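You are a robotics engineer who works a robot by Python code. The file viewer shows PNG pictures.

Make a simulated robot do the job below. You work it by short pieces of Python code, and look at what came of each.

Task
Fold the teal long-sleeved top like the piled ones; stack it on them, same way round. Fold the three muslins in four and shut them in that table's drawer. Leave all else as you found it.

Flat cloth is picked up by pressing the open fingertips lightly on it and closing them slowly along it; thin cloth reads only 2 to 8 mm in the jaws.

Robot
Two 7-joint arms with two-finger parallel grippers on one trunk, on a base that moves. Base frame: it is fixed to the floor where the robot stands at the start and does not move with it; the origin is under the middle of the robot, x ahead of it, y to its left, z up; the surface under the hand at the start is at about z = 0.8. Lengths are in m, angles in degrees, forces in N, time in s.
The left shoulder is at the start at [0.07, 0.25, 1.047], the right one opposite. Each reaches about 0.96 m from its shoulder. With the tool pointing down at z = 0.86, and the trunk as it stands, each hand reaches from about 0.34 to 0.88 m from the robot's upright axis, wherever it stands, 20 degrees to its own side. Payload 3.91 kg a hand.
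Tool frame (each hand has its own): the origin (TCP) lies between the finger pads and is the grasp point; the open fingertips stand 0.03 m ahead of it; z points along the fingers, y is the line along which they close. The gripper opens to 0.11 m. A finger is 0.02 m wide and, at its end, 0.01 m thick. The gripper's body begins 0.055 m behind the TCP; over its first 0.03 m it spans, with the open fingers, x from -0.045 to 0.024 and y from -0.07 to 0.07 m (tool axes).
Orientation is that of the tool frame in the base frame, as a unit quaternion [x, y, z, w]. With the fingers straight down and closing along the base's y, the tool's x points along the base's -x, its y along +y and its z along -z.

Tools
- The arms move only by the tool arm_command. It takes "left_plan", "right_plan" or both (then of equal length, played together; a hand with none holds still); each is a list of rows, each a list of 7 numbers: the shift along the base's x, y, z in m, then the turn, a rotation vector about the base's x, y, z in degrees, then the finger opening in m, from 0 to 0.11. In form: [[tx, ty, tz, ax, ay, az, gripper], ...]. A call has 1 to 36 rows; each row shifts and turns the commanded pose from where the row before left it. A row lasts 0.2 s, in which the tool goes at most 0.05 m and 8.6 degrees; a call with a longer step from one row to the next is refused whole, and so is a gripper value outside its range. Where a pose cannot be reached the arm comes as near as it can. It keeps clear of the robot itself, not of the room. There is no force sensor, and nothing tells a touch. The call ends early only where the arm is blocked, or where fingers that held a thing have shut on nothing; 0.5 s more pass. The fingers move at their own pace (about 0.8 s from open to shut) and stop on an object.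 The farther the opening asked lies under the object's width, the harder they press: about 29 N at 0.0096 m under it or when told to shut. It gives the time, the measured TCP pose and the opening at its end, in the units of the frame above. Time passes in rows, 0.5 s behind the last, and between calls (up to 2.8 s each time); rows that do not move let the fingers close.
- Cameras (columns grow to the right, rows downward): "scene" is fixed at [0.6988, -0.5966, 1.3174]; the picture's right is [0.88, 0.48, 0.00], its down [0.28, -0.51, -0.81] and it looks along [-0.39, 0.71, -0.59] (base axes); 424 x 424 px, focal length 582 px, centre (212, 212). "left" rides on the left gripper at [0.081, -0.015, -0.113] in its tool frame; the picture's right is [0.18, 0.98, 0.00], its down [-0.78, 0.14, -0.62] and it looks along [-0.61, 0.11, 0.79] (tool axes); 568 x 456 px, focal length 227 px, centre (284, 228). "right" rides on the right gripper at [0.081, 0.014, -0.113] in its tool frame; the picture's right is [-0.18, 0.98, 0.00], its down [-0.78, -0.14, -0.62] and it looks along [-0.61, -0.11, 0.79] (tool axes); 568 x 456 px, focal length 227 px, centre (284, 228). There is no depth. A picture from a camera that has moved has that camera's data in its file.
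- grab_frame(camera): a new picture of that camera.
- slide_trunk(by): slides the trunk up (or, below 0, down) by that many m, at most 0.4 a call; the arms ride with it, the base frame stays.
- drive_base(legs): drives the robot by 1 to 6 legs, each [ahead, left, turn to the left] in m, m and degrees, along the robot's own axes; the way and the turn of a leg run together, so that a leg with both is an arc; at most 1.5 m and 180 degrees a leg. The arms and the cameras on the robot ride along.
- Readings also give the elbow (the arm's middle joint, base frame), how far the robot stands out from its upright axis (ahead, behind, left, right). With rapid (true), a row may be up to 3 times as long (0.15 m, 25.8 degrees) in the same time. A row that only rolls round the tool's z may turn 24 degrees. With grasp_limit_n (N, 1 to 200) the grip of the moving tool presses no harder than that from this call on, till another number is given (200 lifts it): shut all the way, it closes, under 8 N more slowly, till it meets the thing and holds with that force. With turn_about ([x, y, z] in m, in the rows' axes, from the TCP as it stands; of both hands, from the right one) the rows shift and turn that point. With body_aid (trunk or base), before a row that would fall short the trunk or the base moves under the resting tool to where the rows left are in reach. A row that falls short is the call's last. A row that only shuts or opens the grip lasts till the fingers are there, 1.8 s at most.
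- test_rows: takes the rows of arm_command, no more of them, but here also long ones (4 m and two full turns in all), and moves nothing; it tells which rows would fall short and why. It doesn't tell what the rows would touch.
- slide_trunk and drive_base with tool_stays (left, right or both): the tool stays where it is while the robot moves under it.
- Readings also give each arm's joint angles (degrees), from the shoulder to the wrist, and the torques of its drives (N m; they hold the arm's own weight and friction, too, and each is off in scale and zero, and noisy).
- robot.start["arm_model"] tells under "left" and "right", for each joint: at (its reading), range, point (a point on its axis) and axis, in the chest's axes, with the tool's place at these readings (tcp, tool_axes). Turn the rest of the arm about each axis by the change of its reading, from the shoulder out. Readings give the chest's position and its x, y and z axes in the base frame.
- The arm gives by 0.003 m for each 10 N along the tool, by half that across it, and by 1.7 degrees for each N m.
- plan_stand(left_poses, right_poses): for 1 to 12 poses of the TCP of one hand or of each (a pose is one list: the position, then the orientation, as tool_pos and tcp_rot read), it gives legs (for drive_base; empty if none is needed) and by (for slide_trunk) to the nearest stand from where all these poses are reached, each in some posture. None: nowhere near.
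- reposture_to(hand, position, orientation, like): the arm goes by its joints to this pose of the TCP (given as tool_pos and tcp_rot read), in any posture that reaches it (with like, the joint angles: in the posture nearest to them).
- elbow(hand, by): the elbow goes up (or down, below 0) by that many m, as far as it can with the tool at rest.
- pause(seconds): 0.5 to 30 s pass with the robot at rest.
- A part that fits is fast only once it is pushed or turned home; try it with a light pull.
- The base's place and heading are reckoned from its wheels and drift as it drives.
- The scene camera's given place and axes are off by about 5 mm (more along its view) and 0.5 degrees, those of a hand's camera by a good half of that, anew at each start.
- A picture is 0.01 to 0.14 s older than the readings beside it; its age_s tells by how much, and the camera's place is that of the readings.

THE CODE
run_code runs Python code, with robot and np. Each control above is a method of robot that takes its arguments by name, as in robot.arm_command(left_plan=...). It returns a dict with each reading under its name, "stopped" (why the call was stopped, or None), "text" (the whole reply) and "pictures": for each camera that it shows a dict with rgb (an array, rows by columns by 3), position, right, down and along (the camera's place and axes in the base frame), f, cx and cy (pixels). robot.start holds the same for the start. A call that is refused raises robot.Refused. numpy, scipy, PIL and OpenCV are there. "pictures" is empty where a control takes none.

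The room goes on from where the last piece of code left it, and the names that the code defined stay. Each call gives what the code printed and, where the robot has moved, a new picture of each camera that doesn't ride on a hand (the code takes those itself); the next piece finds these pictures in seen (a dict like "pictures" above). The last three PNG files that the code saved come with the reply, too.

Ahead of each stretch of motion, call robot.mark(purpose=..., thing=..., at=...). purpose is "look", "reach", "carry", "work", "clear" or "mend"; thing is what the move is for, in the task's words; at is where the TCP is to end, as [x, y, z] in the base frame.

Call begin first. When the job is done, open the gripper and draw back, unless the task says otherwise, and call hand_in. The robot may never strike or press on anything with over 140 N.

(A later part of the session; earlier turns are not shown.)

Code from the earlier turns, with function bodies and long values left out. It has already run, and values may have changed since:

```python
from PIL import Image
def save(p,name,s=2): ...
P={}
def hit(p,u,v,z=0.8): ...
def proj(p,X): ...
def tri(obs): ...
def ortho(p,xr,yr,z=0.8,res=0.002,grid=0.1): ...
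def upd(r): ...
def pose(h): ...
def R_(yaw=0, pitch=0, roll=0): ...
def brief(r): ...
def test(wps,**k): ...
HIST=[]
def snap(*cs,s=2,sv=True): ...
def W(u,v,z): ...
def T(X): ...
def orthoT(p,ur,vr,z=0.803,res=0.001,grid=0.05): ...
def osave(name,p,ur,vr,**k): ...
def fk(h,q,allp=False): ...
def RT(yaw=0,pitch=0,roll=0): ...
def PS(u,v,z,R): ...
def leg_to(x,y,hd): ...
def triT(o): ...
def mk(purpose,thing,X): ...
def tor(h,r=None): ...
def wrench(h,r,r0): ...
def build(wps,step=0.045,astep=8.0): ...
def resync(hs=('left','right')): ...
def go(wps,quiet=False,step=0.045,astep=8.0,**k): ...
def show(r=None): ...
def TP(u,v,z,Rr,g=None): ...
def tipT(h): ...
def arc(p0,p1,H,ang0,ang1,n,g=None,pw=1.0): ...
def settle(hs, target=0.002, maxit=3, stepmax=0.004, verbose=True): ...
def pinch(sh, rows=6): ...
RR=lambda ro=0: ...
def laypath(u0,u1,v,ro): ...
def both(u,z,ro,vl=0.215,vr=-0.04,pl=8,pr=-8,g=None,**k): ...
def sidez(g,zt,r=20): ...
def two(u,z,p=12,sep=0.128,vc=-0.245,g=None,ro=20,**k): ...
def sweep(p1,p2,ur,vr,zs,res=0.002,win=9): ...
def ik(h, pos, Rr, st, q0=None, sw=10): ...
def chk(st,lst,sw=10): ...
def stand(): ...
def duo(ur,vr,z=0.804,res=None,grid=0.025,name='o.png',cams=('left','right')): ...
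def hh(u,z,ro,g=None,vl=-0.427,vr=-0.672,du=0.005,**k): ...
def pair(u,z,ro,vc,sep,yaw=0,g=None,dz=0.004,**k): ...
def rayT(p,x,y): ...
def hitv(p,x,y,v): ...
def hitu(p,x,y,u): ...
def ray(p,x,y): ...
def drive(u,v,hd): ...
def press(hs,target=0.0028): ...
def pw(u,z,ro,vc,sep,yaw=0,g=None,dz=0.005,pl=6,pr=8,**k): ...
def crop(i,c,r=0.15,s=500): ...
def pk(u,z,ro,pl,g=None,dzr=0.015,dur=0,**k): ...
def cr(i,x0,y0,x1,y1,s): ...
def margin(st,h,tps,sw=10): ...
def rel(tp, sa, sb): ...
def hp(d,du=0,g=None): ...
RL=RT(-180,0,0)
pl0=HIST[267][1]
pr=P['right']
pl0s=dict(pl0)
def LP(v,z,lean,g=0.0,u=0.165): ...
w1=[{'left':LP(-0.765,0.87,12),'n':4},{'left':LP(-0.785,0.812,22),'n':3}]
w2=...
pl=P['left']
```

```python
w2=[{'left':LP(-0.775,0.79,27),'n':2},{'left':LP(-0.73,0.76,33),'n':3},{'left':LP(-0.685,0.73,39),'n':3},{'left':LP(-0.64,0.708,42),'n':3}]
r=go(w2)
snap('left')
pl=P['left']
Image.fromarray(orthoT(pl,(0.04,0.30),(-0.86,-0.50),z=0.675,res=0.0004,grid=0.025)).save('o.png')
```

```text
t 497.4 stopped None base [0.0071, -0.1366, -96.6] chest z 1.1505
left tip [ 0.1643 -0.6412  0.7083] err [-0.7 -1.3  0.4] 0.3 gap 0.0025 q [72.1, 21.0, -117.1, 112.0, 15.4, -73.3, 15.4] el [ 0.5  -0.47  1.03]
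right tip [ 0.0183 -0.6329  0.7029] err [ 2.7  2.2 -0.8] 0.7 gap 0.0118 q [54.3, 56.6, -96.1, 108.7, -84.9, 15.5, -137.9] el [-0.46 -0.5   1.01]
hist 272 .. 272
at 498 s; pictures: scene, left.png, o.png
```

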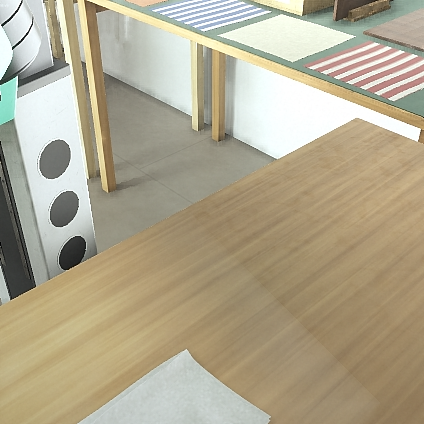

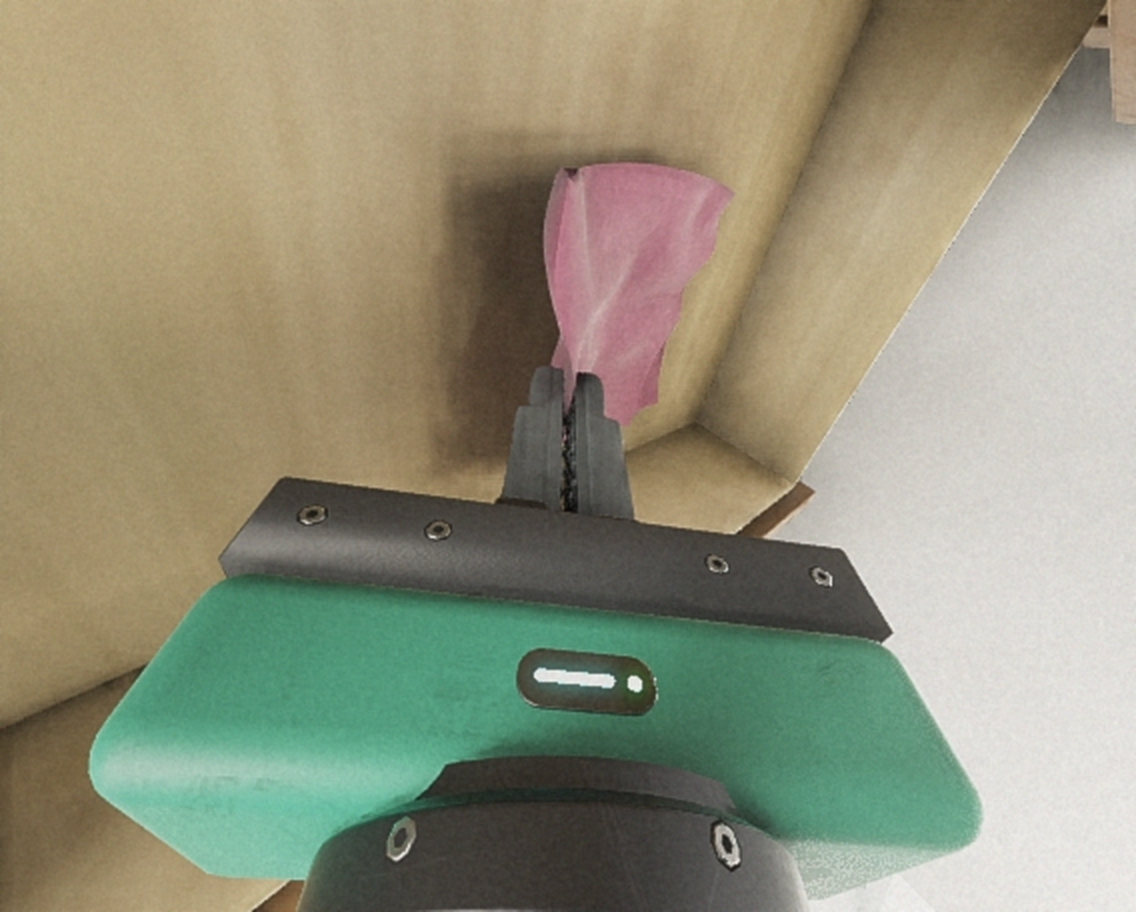

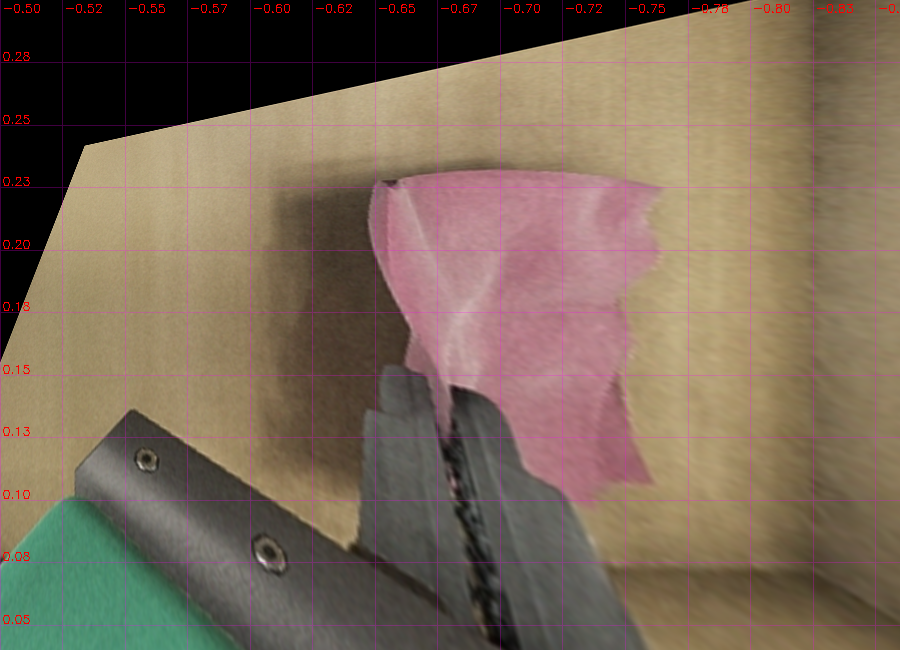

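```python
mk('clear','pink muslin',LP(-0.62,0.88,0)[0])
r=go([{'left':LP(-0.636,0.703,42),'n':1},{'left':LP(-0.632,0.703,42,0.022),'n':2},{'left':LP(-0.595,0.705,42,0.022),'n':3},{'left':LP(-0.585,0.76,32,0.03),'n':2},{'left':LP(-0.60,0.87,8,0.06,u=0.185),'n':4}])
snap('left')
pl=P['left']
Image.fromarray(orthoT(pl,(0.04,0.30),(-0.86,-0.50),z=0.68,res=0.0004,grid=0.025)).save('o.png')
```

```text
t 501.3 stopped None base [0.0072, -0.1366, -96.6] chest z 1.1504
left tip [ 0.1848 -0.6004  0.8687] err [-0.2 -0.7 -1.3] 0.5 gap 0.06 q [89.7, 26.8, -99.6, 116.1, 77.7, -79.9, -10.5] el [ 0.54 -0.47  1.15]
right tip [ 0.0182 -0.633   0.7029] err [ 2.6  2.1 -0.8] 0.5 gap 0.0118 q [54.4, 56.7, -96.2, 108.8, -85.2, 15.4, -137.6] el [-0.46 -0.5   1.01]
hist 273 .. 273
at 501 s; pictures: scene, left.png, o.png
```

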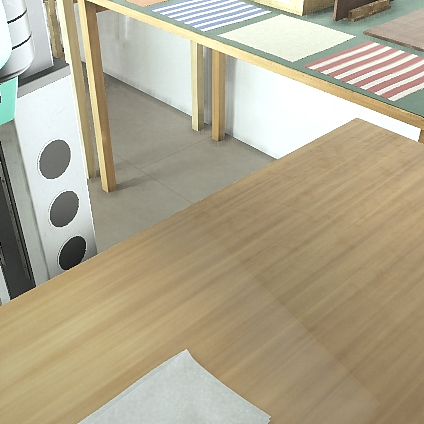

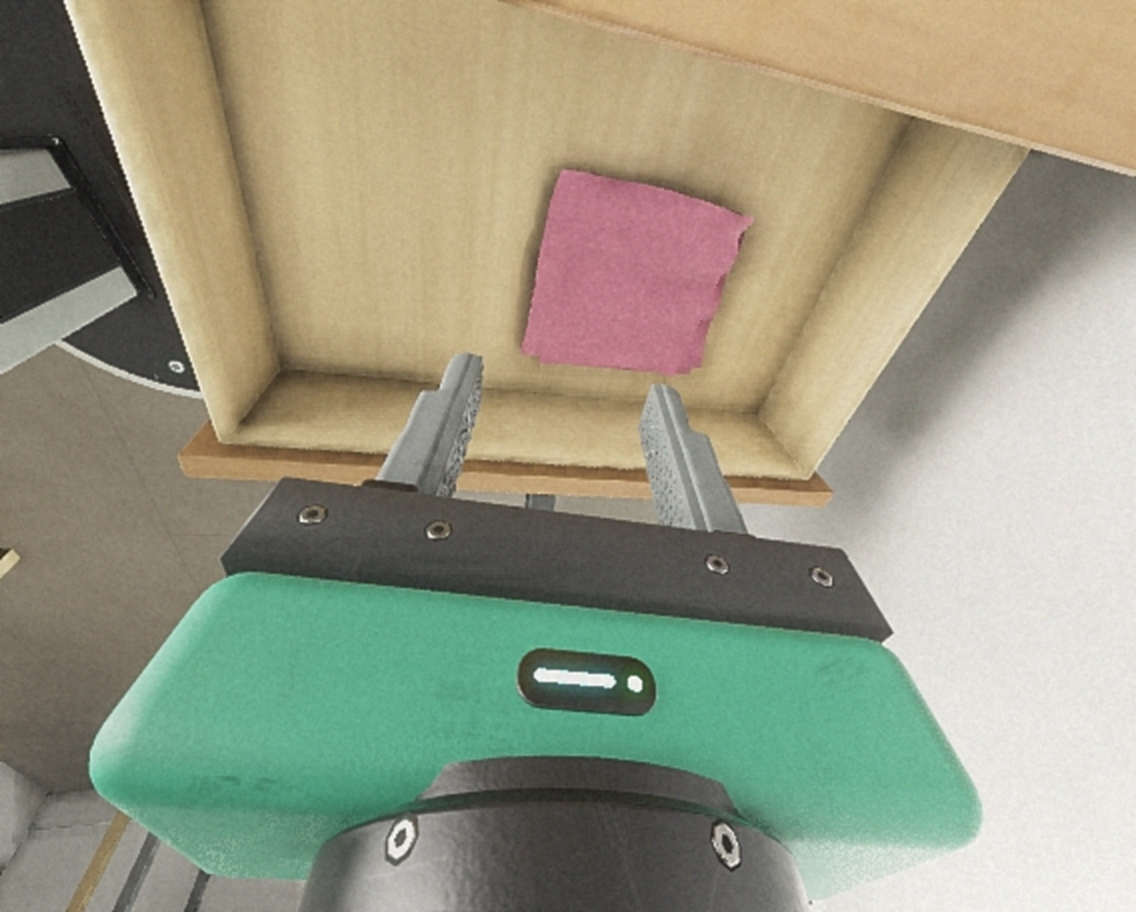

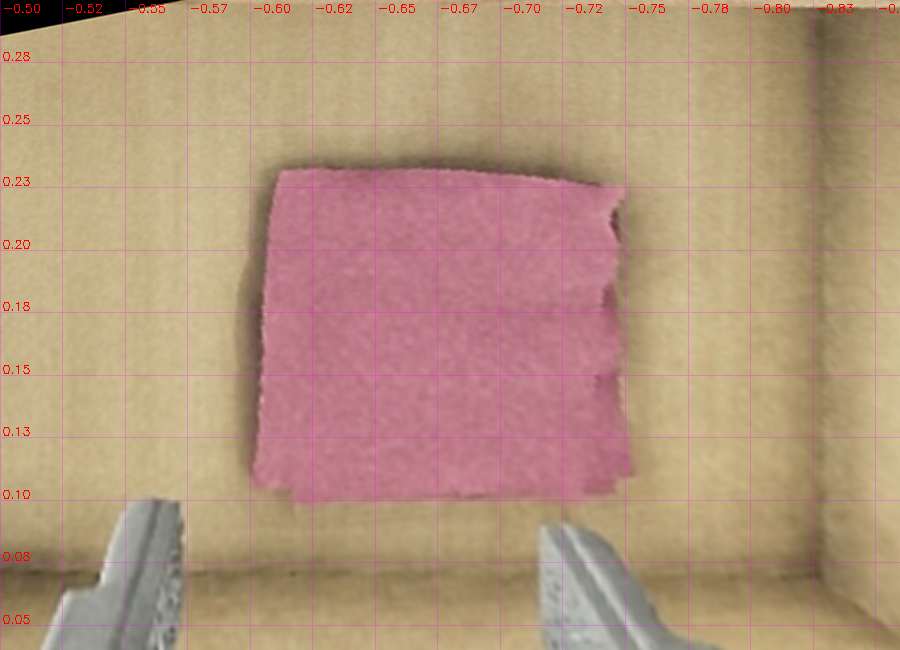

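```python
Image.fromarray(pl['rgb'][70:200,250:390]).resize((980,910),Image.BICUBIC).save('z.png')
mk('reach','yellow muslin',TP(0.512,-0.555,0.803,RL)[0])
r=go([{'left':TP(0.40,-0.57,0.90,RL,0.065),'n':5},{'left':TP(0.512,-0.555,0.885,RL,0.065),'n':3}])
snap('left')
pl=P['left']
Image.fromarray(orthoT(pl,(0.40,0.64),(-0.75,-0.36),z=0.806,res=0.0004,grid=0.025)).save('o.png')
```

```text
t 504.0 stopped None base [0.0072, -0.1366, -96.6] chest z 1.1565
left tip [ 0.5111 -0.5561  0.885 ] err [-0.9 -1.2 -0. ] 0.3 gap 0.0659 q [90.7, 68.3, -98.6, 113.3, 87.0, -82.7, -56.5] el [ 0.7  -0.24  1.16]
right tip [ 0.0178 -0.6333  0.703 ] err [ 2.2  1.8 -0.7] 0.5 gap 0.0118 q [54.4, 56.3, -97.0, 107.9, -83.7, 14.7, -139.3] el [-0.46 -0.5   1.02]
hist 274 .. 274
at 504 s; pictures: scene, z.png, left.png, o.png
```

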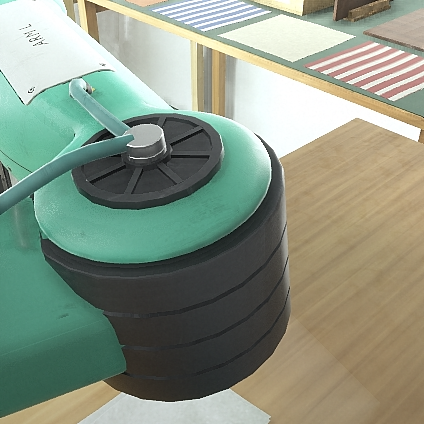

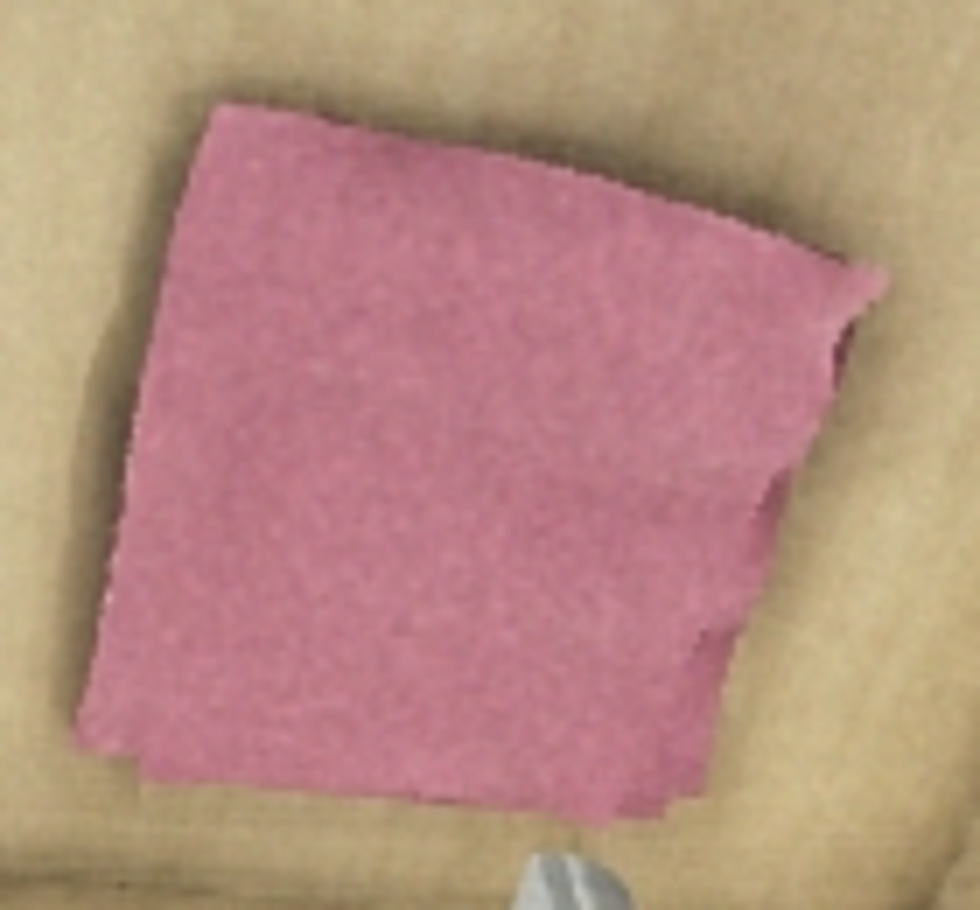

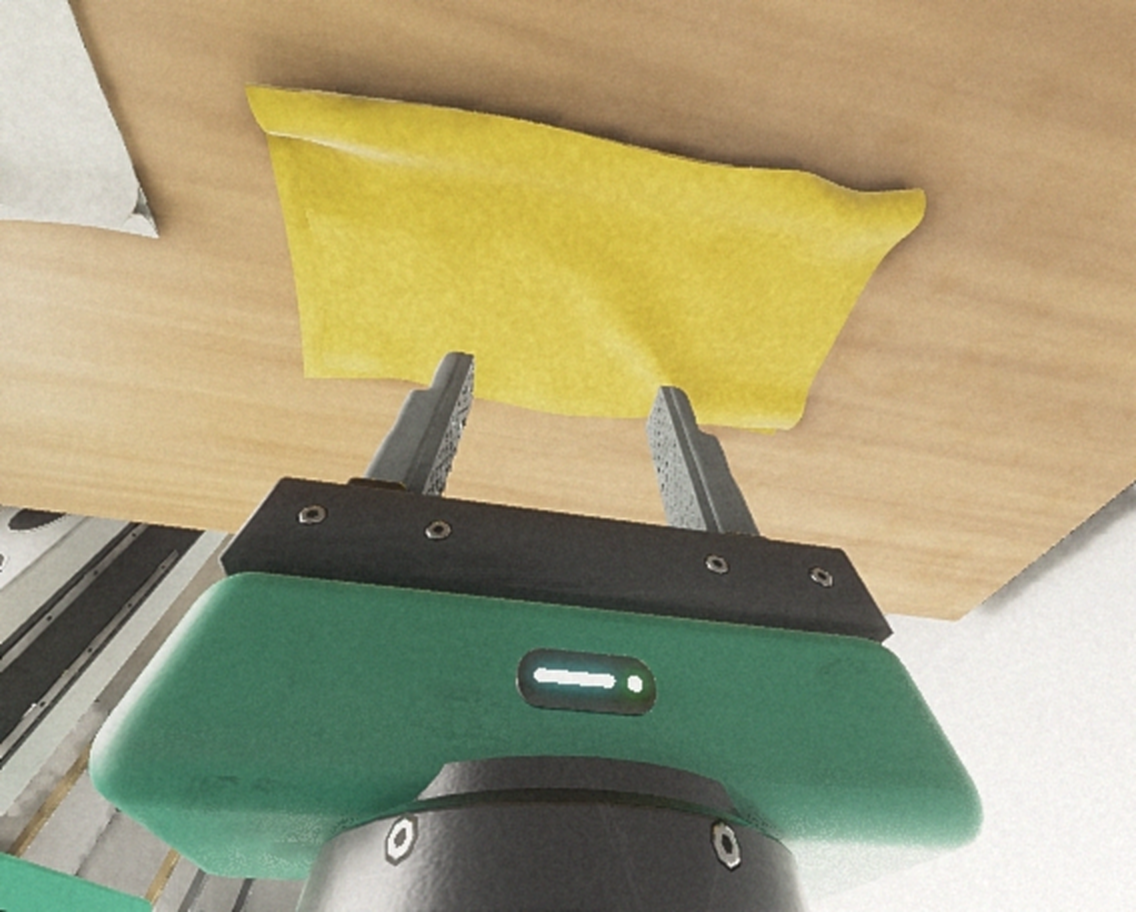

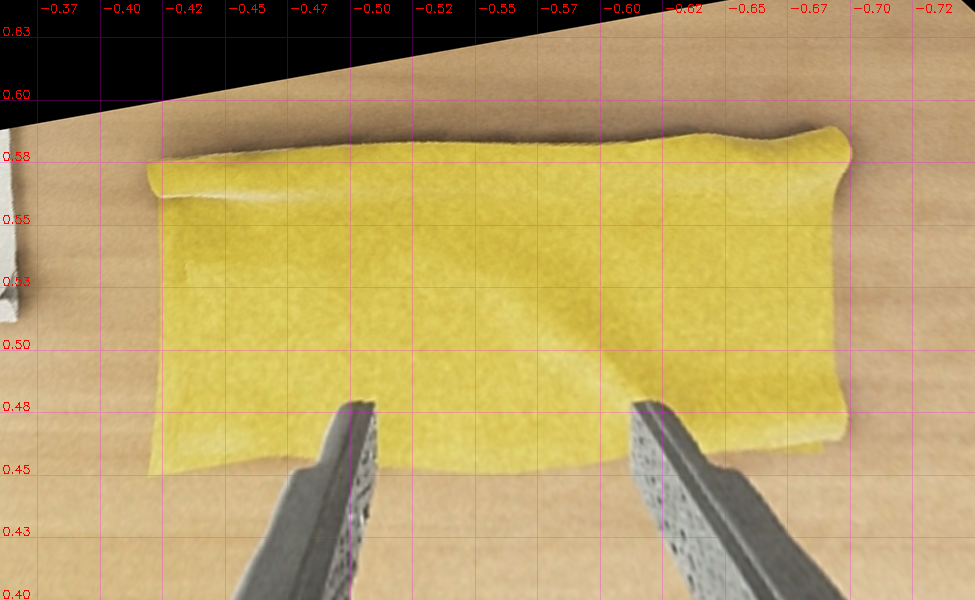

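```python
RY=RT(-179,0,0)
r=go([{'left':TP(0.523,-0.558,0.82,RY,0.065),'n':2},{'left':TP(0.523,-0.558,0.8005,RY,0.065),'n':2}])
press(['left'])
snap('left')
```

```text
t 505.6 stopped None base [0.0071, -0.1366, -96.6] chest z 1.1565
left tip [ 0.5218 -0.559   0.8016] err [-1.2 -1.   1.1] 0.0 gap 0.0631 q [82.1, 66.8, -100.9, 108.9, 80.8, -73.8, -56.8] el [ 0.69 -0.25  1.13]
right tip [ 0.0178 -0.6333  0.703 ] err [ 2.2  1.8 -0.7] 0.5 gap 0.0118 q [54.4, 56.2, -97.0, 107.9, -83.7, 14.7, -139.3] el [-0.46 -0.5   1.02]
t 506.3 stopped None base [0.0071, -0.1366, -96.6] chest z 1.1565
left tip [ 0.5217 -0.5593  0.8016] err [-1.2 -1.2  2.8] 0.2 gap 0.0631 q [82.0, 66.8, -100.9, 108.8, 80.8, -73.7, -56.8] el [ 0.69 -0.25  1.13]
right tip [ 0.0178 -0.6333  0.703 ] err [ 2.2  1.8 -0.7] 0.5 gap 0.0118 q [54.4, 56.2, -97.0, 107.9, -83.6, 14.7, -139.3] el [-0.46 -0.5   1.02]
hist 275 .. 275
at 506 s; pictures: scene, left.png
```

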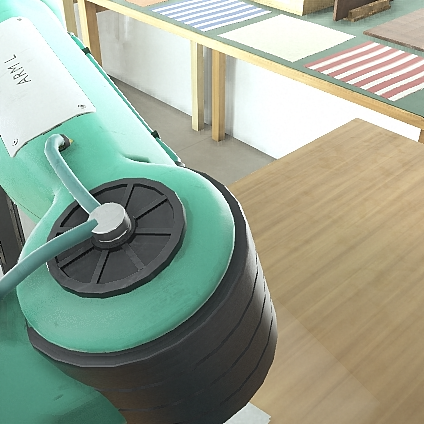

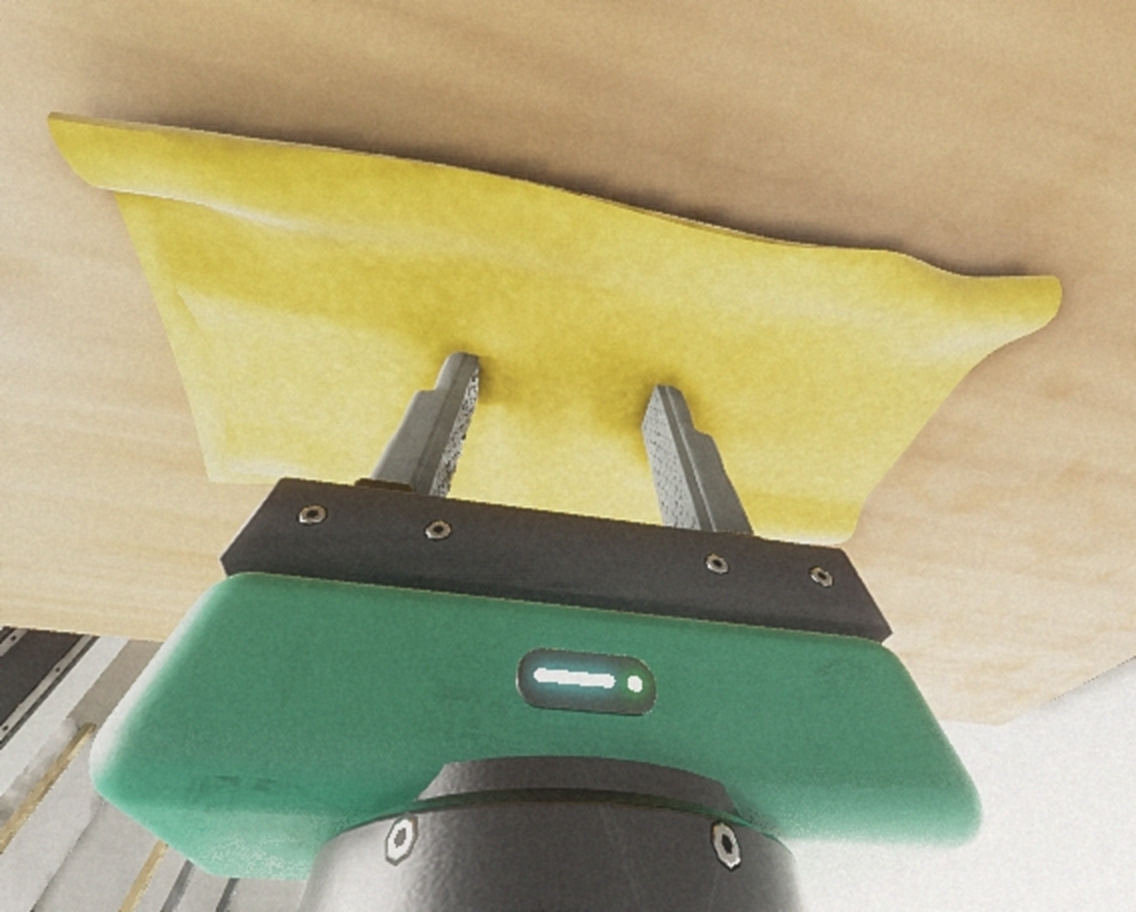

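```python
mk('work','yellow muslin',TP(0.523,-0.558,0.98,RY)[0])
r=pinch({'left':(0,0,0)},9)
snap('left')
```

```text
t 519.5 stopped None base [0.0071, -0.1366, -96.6] chest z 1.1565
left tip [ 0.5219 -0.5594  0.8016] err [-1.2 -1.4  2.8] 0.2 gap 0.0027 q [82.0, 66.7, -100.8, 108.7, 80.7, -74.0, -56.8] el [ 0.69 -0.25  1.13]
right tip [ 0.0175 -0.6333  0.7031] err [ 1.9  1.8 -0.6] 0.5 gap 0.0118 q [54.4, 56.3, -97.0, 107.9, -83.7, 14.7, -139.3] el [-0.46 -0.5   1.02]
hist 276 .. 276
at 520 s; pictures: scene, left.png
```

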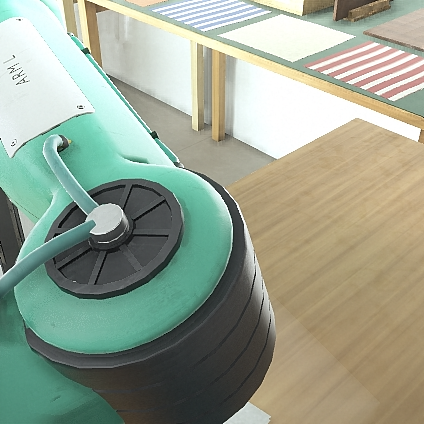

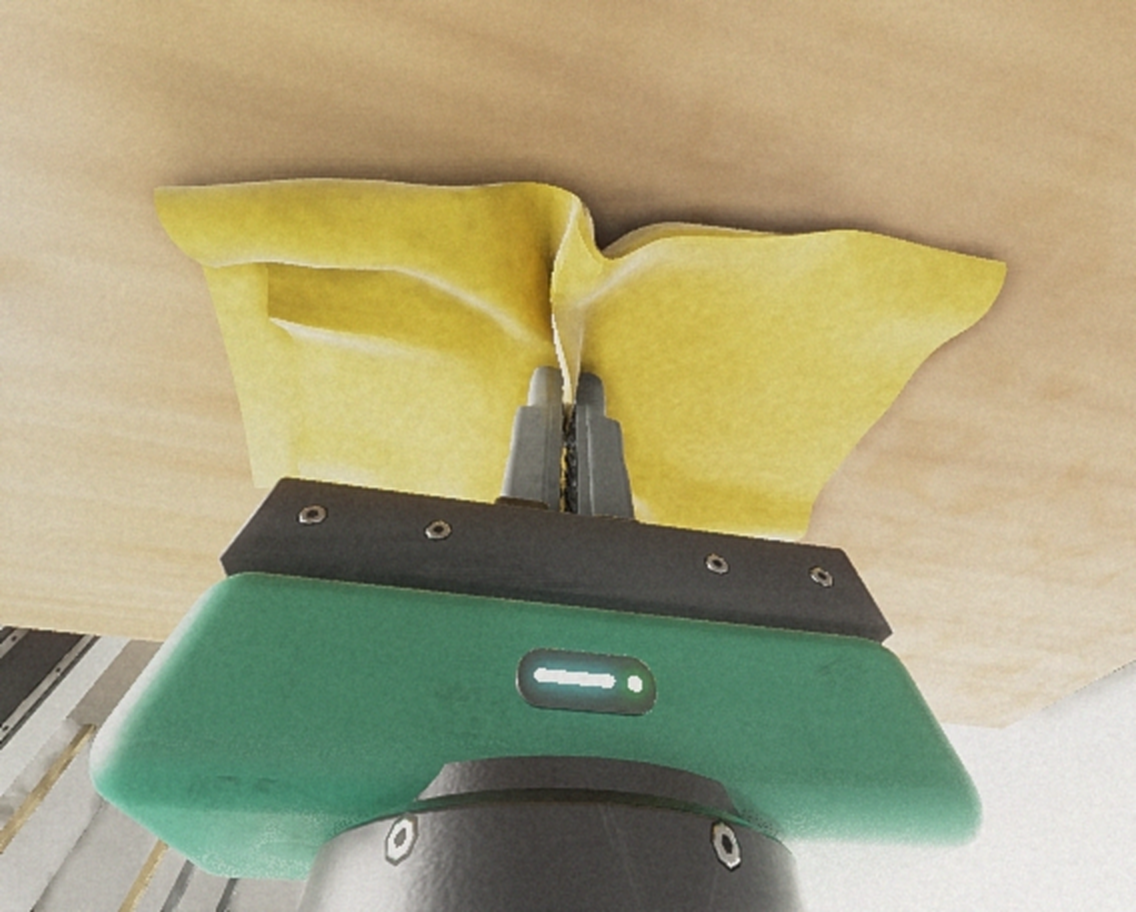

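```python
pl=P['left']
o1=orthoT(pl,(0.42,0.62),(-0.72,-0.40),z=0.806,res=0.0004,grid=0.025)
r=go([{'left':TP(0.523,-0.558,0.875,RY,0.0),'n':4}])
snap('left','right',sv=False); save(P['left'],'left.png')
o2=orthoT(P['left'],(0.42,0.62),(-0.72,-0.40),z=0.806,res=0.0004,grid=0.025)
Image.fromarray(np.vstack([o1,o2])).save('o.png')
xy,w=proj(P['right'],W(0.523,-0.558,0.85)); print(xy)
Image.fromarray(P['right']['rgb'][0:200,440:568]).resize((640,1000),Image.BICUBIC).save('z.png')
```

```text
t 520.8 stopped None base [0.0071, -0.1366, -96.6] chest z 1.1508
left tip [ 0.5217 -0.5594  0.8761] err [-1.3 -1.5  1.1] 0.1 gap 0.0027 q [87.9, 68.9, -95.6, 111.8, 86.3, -83.2, -57.2] el [ 0.7  -0.23  1.14]
right tip [ 0.0175 -0.6333  0.7031] err [ 1.9  1.8 -0.6] 0.5 gap 0.0118 q [55.2, 56.7, -97.2, 108.7, -84.6, 14.9, -137.9] el [-0.46 -0.5   1.01]
hist 277 .. 278
[595.5905508  -38.89029766]
at 521 s; pictures: scene, left.png, o.png, z.png
```

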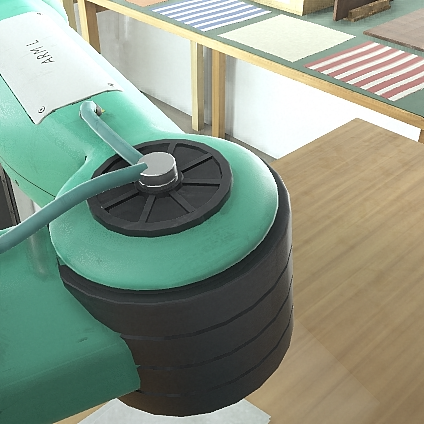

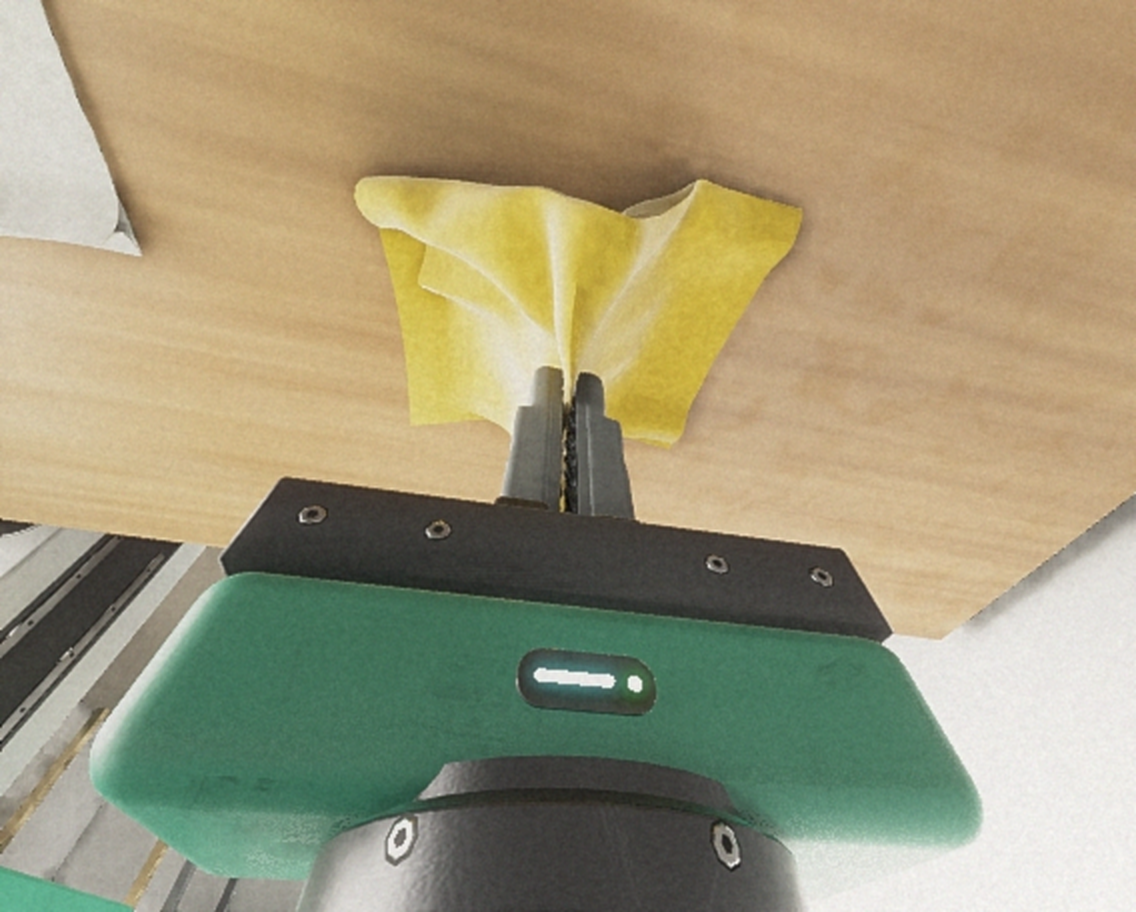

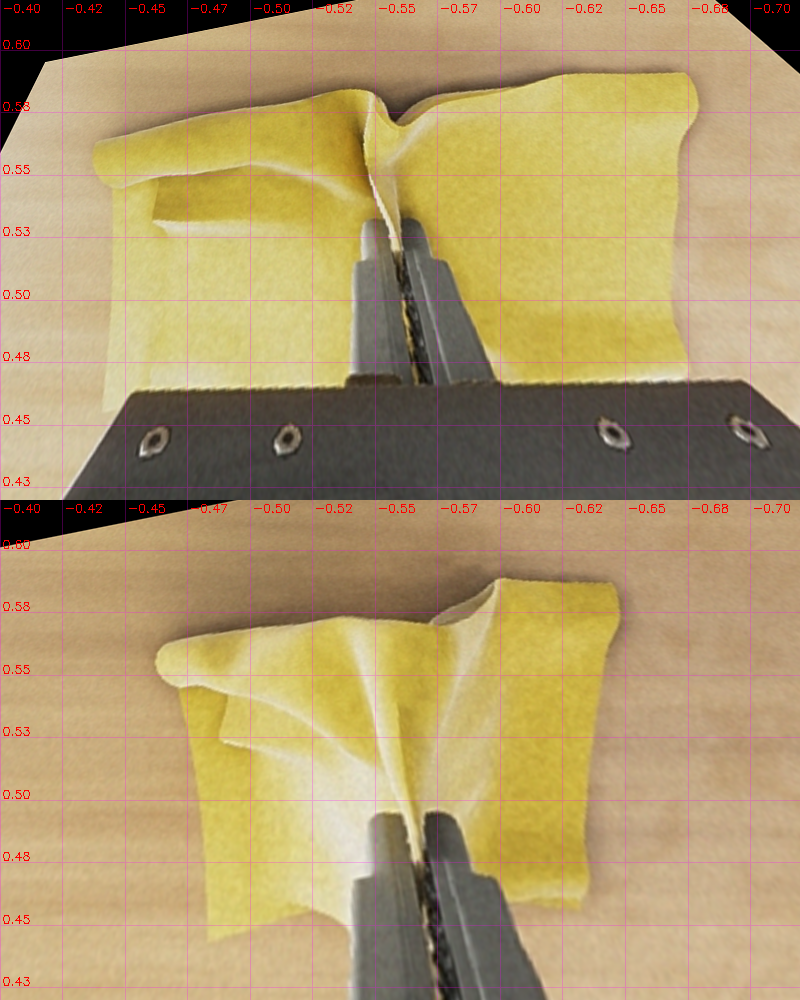

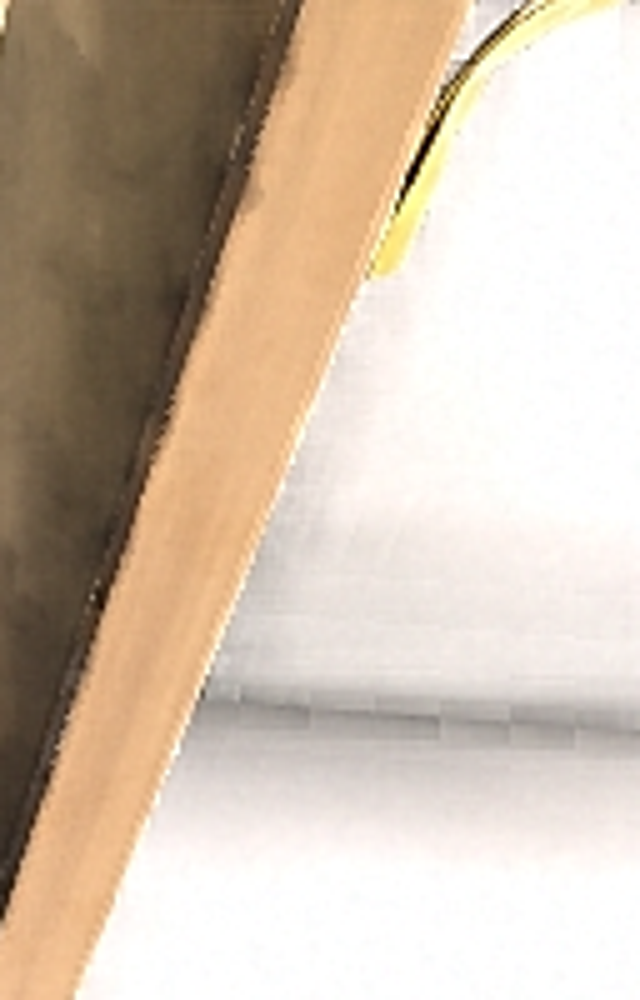

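```python
r=go([{'left':TP(0.523,-0.558,0.975,RY,0.0),'n':4}],quiet=True)
snap('left',sv=False); save(P['left'],'l0.png')
mk('carry','yellow muslin',LP(-0.635,0.72,42)[0])
r=go([{'left':TP(0.18,-0.72,0.975,RL,0.0),'n':11}])
snap('left','right',sv=False); save(P['left'],'left.png')
Image.fromarray(P['right']['rgb'][100:340,440:568]).resize((640,1200),Image.BICUBIC).save('z.png')
```

```text
hist 279 .. 279
t 525.7 stopped None base [0.0071, -0.1366, -96.6] chest z 1.1505
left tip [ 0.1799 -0.722   0.9762] err [-0.2 -2.   1.2] 0.2 gap 0.0027 q [96.0, 17.6, -91.2, 87.0, 95.4, -91.0, -32.0] el [ 0.48 -0.5   1.19]
right tip [ 0.0174 -0.6333  0.7031] err [ 1.8  1.8 -0.7] 0.6 gap 0.0118 q [55.2, 56.7, -97.3, 108.8, -84.8, 14.8, -137.7] el [-0.46 -0.5   1.01]
hist 280 .. 281
at 526 s; pictures: scene, l0.png, left.png, z.png
```

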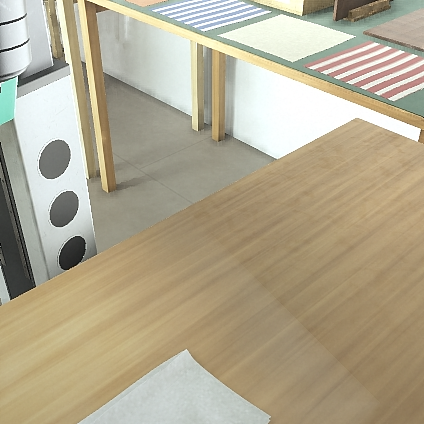

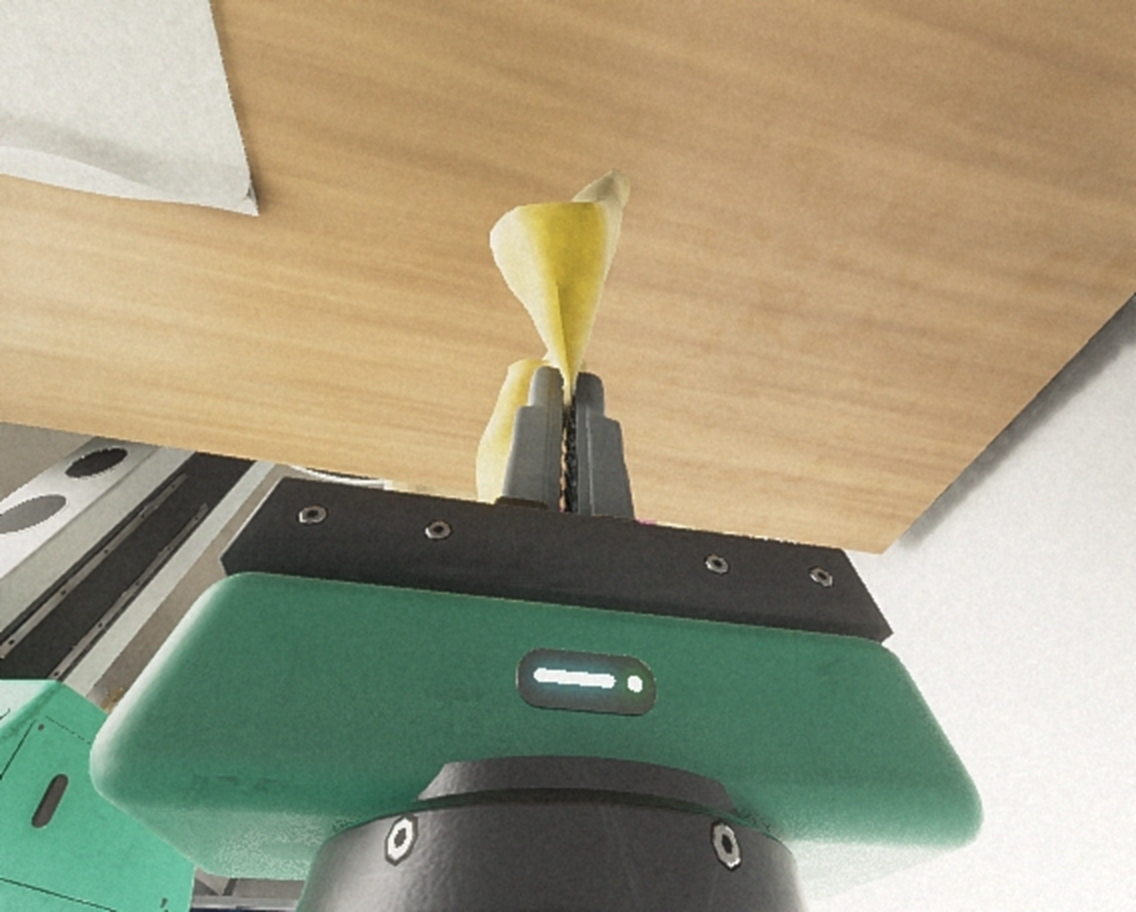

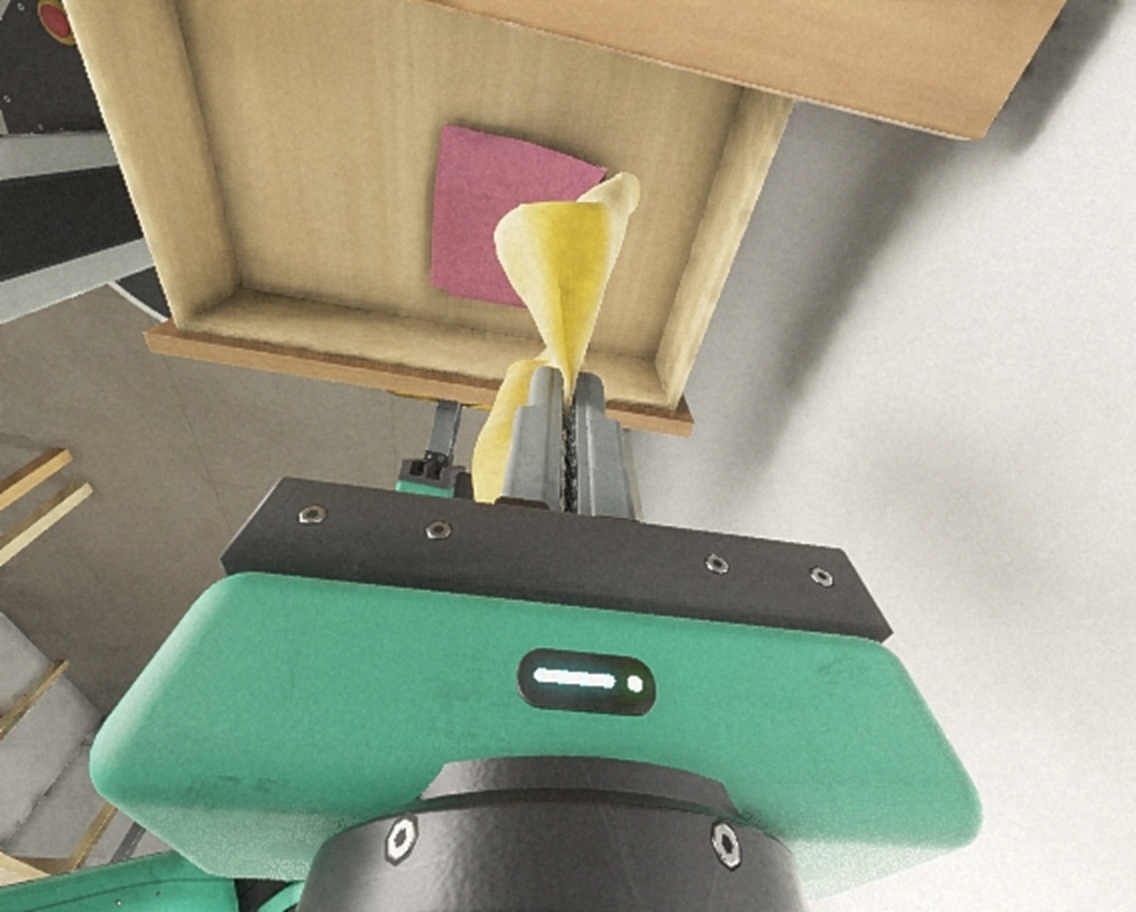

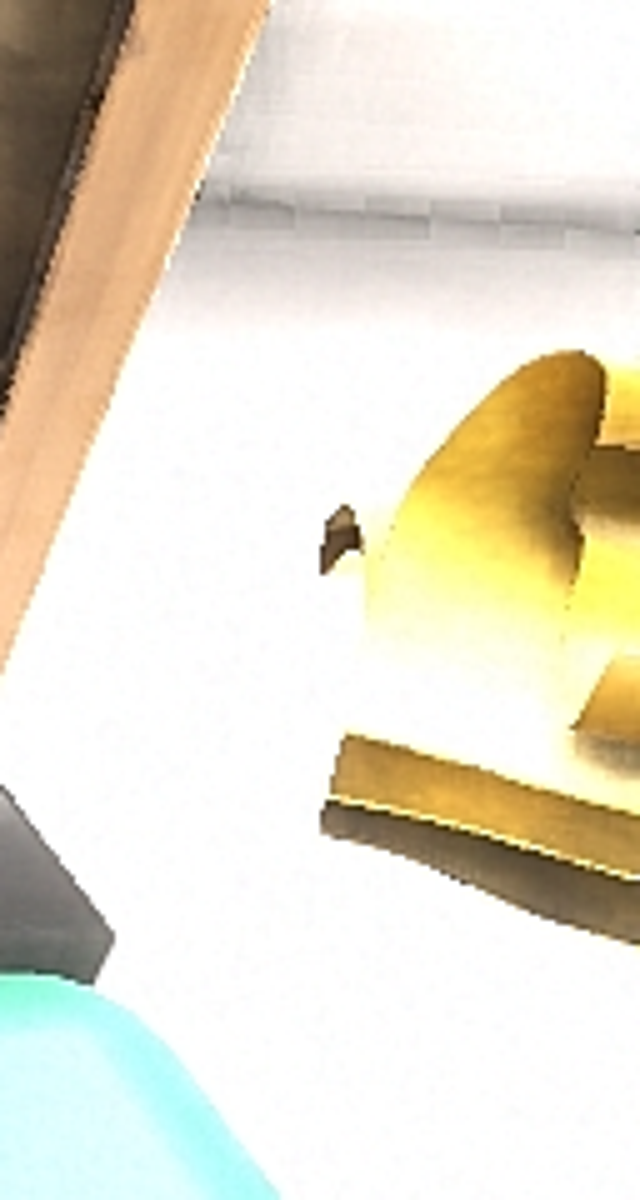

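```python
pr=P['right']
for nm,(x,y) in dict(inner_corner=(345,735),c2=(328,800),c3=(320,830),outer_corner=(570,730),far_b=(325,570),loop=(590,350)).items():
    print(nm,[np.round(hitu(pr,440+x/5,100+y/5,u),3) for u in (0.115,0.16,0.22)])
st=stand(); print(st)
path=[(-0.49,0.90,-5),(-0.475,0.81,-15),(-0.485,0.79,-18),(-0.52,0.755,-22),(-0.555,0.725,-26),(-0.59,0.704,-28),(-0.625,0.705,-28)]
for sw in (10,25): chk(st,[('p%d'%i,'left',LP(*p)) for i,p in enumerate(path)],sw=sw)
test([{'left':LP(*p)} for p in path])
```

```text
inner_corner [array([ 0.115, -0.71 ,  0.848]), array([ 0.16 , -0.748,  0.859]), array([ 0.22 , -0.799,  0.874])]
c2 [array([ 0.115, -0.724,  0.851]), array([ 0.16 , -0.766,  0.863]), array([ 0.22 , -0.822,  0.879])]
c3 [array([ 0.115, -0.732,  0.853]), array([ 0.16 , -0.775,  0.865]), array([ 0.22 , -0.834,  0.881])]
outer_corner [array([ 0.115, -0.698,  0.868]), array([ 0.16 , -0.733,  0.884]), array([ 0.22 , -0.781,  0.906])]
far_b [array([ 0.115, -0.679,  0.834]), array([ 0.16 , -0.71 ,  0.842]), array([ 0.22 , -0.752,  0.853])]
loop [array([ 0.115, -0.639,  0.845]), array([ 0.16 , -0.662,  0.856]), array([ 0.22 , -0.692,  0.87 ])]
(np.float64(0.0489642226973134), np.float64(-0.12772029946585584), -78.6, 1.1505)
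p0         left  err 0.000 margin  19(J4) q [  96   25 -102  125   95  -79   -3] el [ 0.53 -0.48  1.19] sw 10 wr [ 0.16 -0.51  1.12]
p1         left  err 0.000 margin  26(J4) q [  88   23 -109  118   94  -75   -9] el [ 0.52 -0.49  1.13] sw 10 wr [ 0.16 -0.53  1.02]
p2         left  err 0.000 margin  31(J4) q [  86   22 -110  113   96  -75  -13] el [ 0.51 -0.49  1.12] sw 10 wr [ 0.16 -0.55  1.  ]
p3         left  err 0.000 margin  37(J3) q [  82   19 -110  102   99  -77  -22] el [ 0.49 -0.49  1.09] sw 10 wr [ 0.16 -0.6   0.96]
p4         left  err 0.000 margin  36(J6) q [  79   15 -110   90  103  -79  -30] el [ 0.47 -0.5   1.07] sw 10 wr [ 0.16 -0.65  0.92]
p5         left  err 0.000 margin  33(J6) q [  76   12 -110   78  105  -82  -37] el [ 0.45 -0.51  1.05] sw 10 wr [ 0.16 -0.69  0.9 ]
p6         left  err 0.000 margin  31(J6) q [  76    9 -109   70  106  -84  -42] el [ 0.43 -0.51  1.05] sw 10 wr [ 0.16 -0.73  0.9 ]
p0         left  err 0.000 margin  19(J4) q [ 110   21 -115  125  102  -66   -5] el [ 0.5  -0.47  1.27] sw 25 wr [ 0.16 -0.51  1.12]
p1         left  err 0.000 margin  25(J3) q [ 100   17 -122  118  102  -62  -11] el [ 0.48 -0.5   1.21] sw 25 wr [ 0.16 -0.53  1.02]
p2         left  err 0.000 margin  24(J3) q [  97   16 -123  113  105  -63  -15] el [ 0.48 -0.5   1.19] sw 25 wr [ 0.16 -0.55  1.  ]
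p3         left  err 0.000 margin  24(J3) q [  93   14 -123  102  109  -65  -25] el [ 0.46 -0.51  1.16] sw 25 wr [ 0.16 -0.6   0.96]
p4         left  err 0.000 margin  24(J3) q [  88   11 -123   90  114  -69  -34] el [ 0.44 -0.52  1.13] sw 25 wr [ 0.16 -0.65  0.92]
p5         left  err 0.000 margin  24(J3) q [  85    8 -123   78  117  -72  -41] el [ 0.42 -0.52  1.1 ] sw 25 wr [ 0.16 -0.69  0.9 ]
p6         left  err 0.000 margin  25(J3) q [  84    5 -122   70  119  -76  -46] el [ 0.41 -0.53  1.1 ] sw 25 wr [ 0.16 -0.73  0.9 ]
16 rows: every row is in reach
at 527 s; pictures: scene
```

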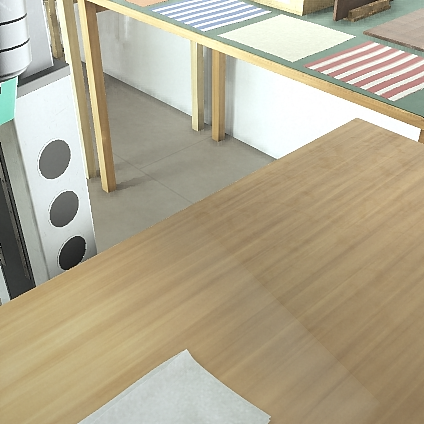

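```python
mk('carry','yellow muslin',LP(-0.59,0.704,-38)[0])
r=go([{'left':LP(-0.52,0.92,-5),'n':7},{'left':LP(-0.49,0.87,-12),'n':2},{'left':LP(-0.476,0.815,-20),'n':3}])
snap('left','right',sv=False); save(P['left'],'left.png'); save(P['right'],'right.png')
```

```text
t 529.7 stopped None base [0.0071, -0.1366, -96.6] chest z 1.151
left tip [ 0.1654 -0.4773  0.8159] err [ 0.5 -1.2  0.9] 0.3 gap 0.0027 q [81.1, 24.4, -101.0, 115.8, 95.9, -83.7, -10.9] el [ 0.52 -0.48  1.09]
right tip [ 0.0173 -0.6332  0.7035] err [ 1.6  1.9 -0.3] 0.6 gap 0.0118 q [55.2, 56.7, -97.2, 108.7, -84.5, 14.9, -138.0] el [-0.46 -0.5   1.01]
hist 282 .. 283
at 530 s; pictures: scene, left.png, right.png
```

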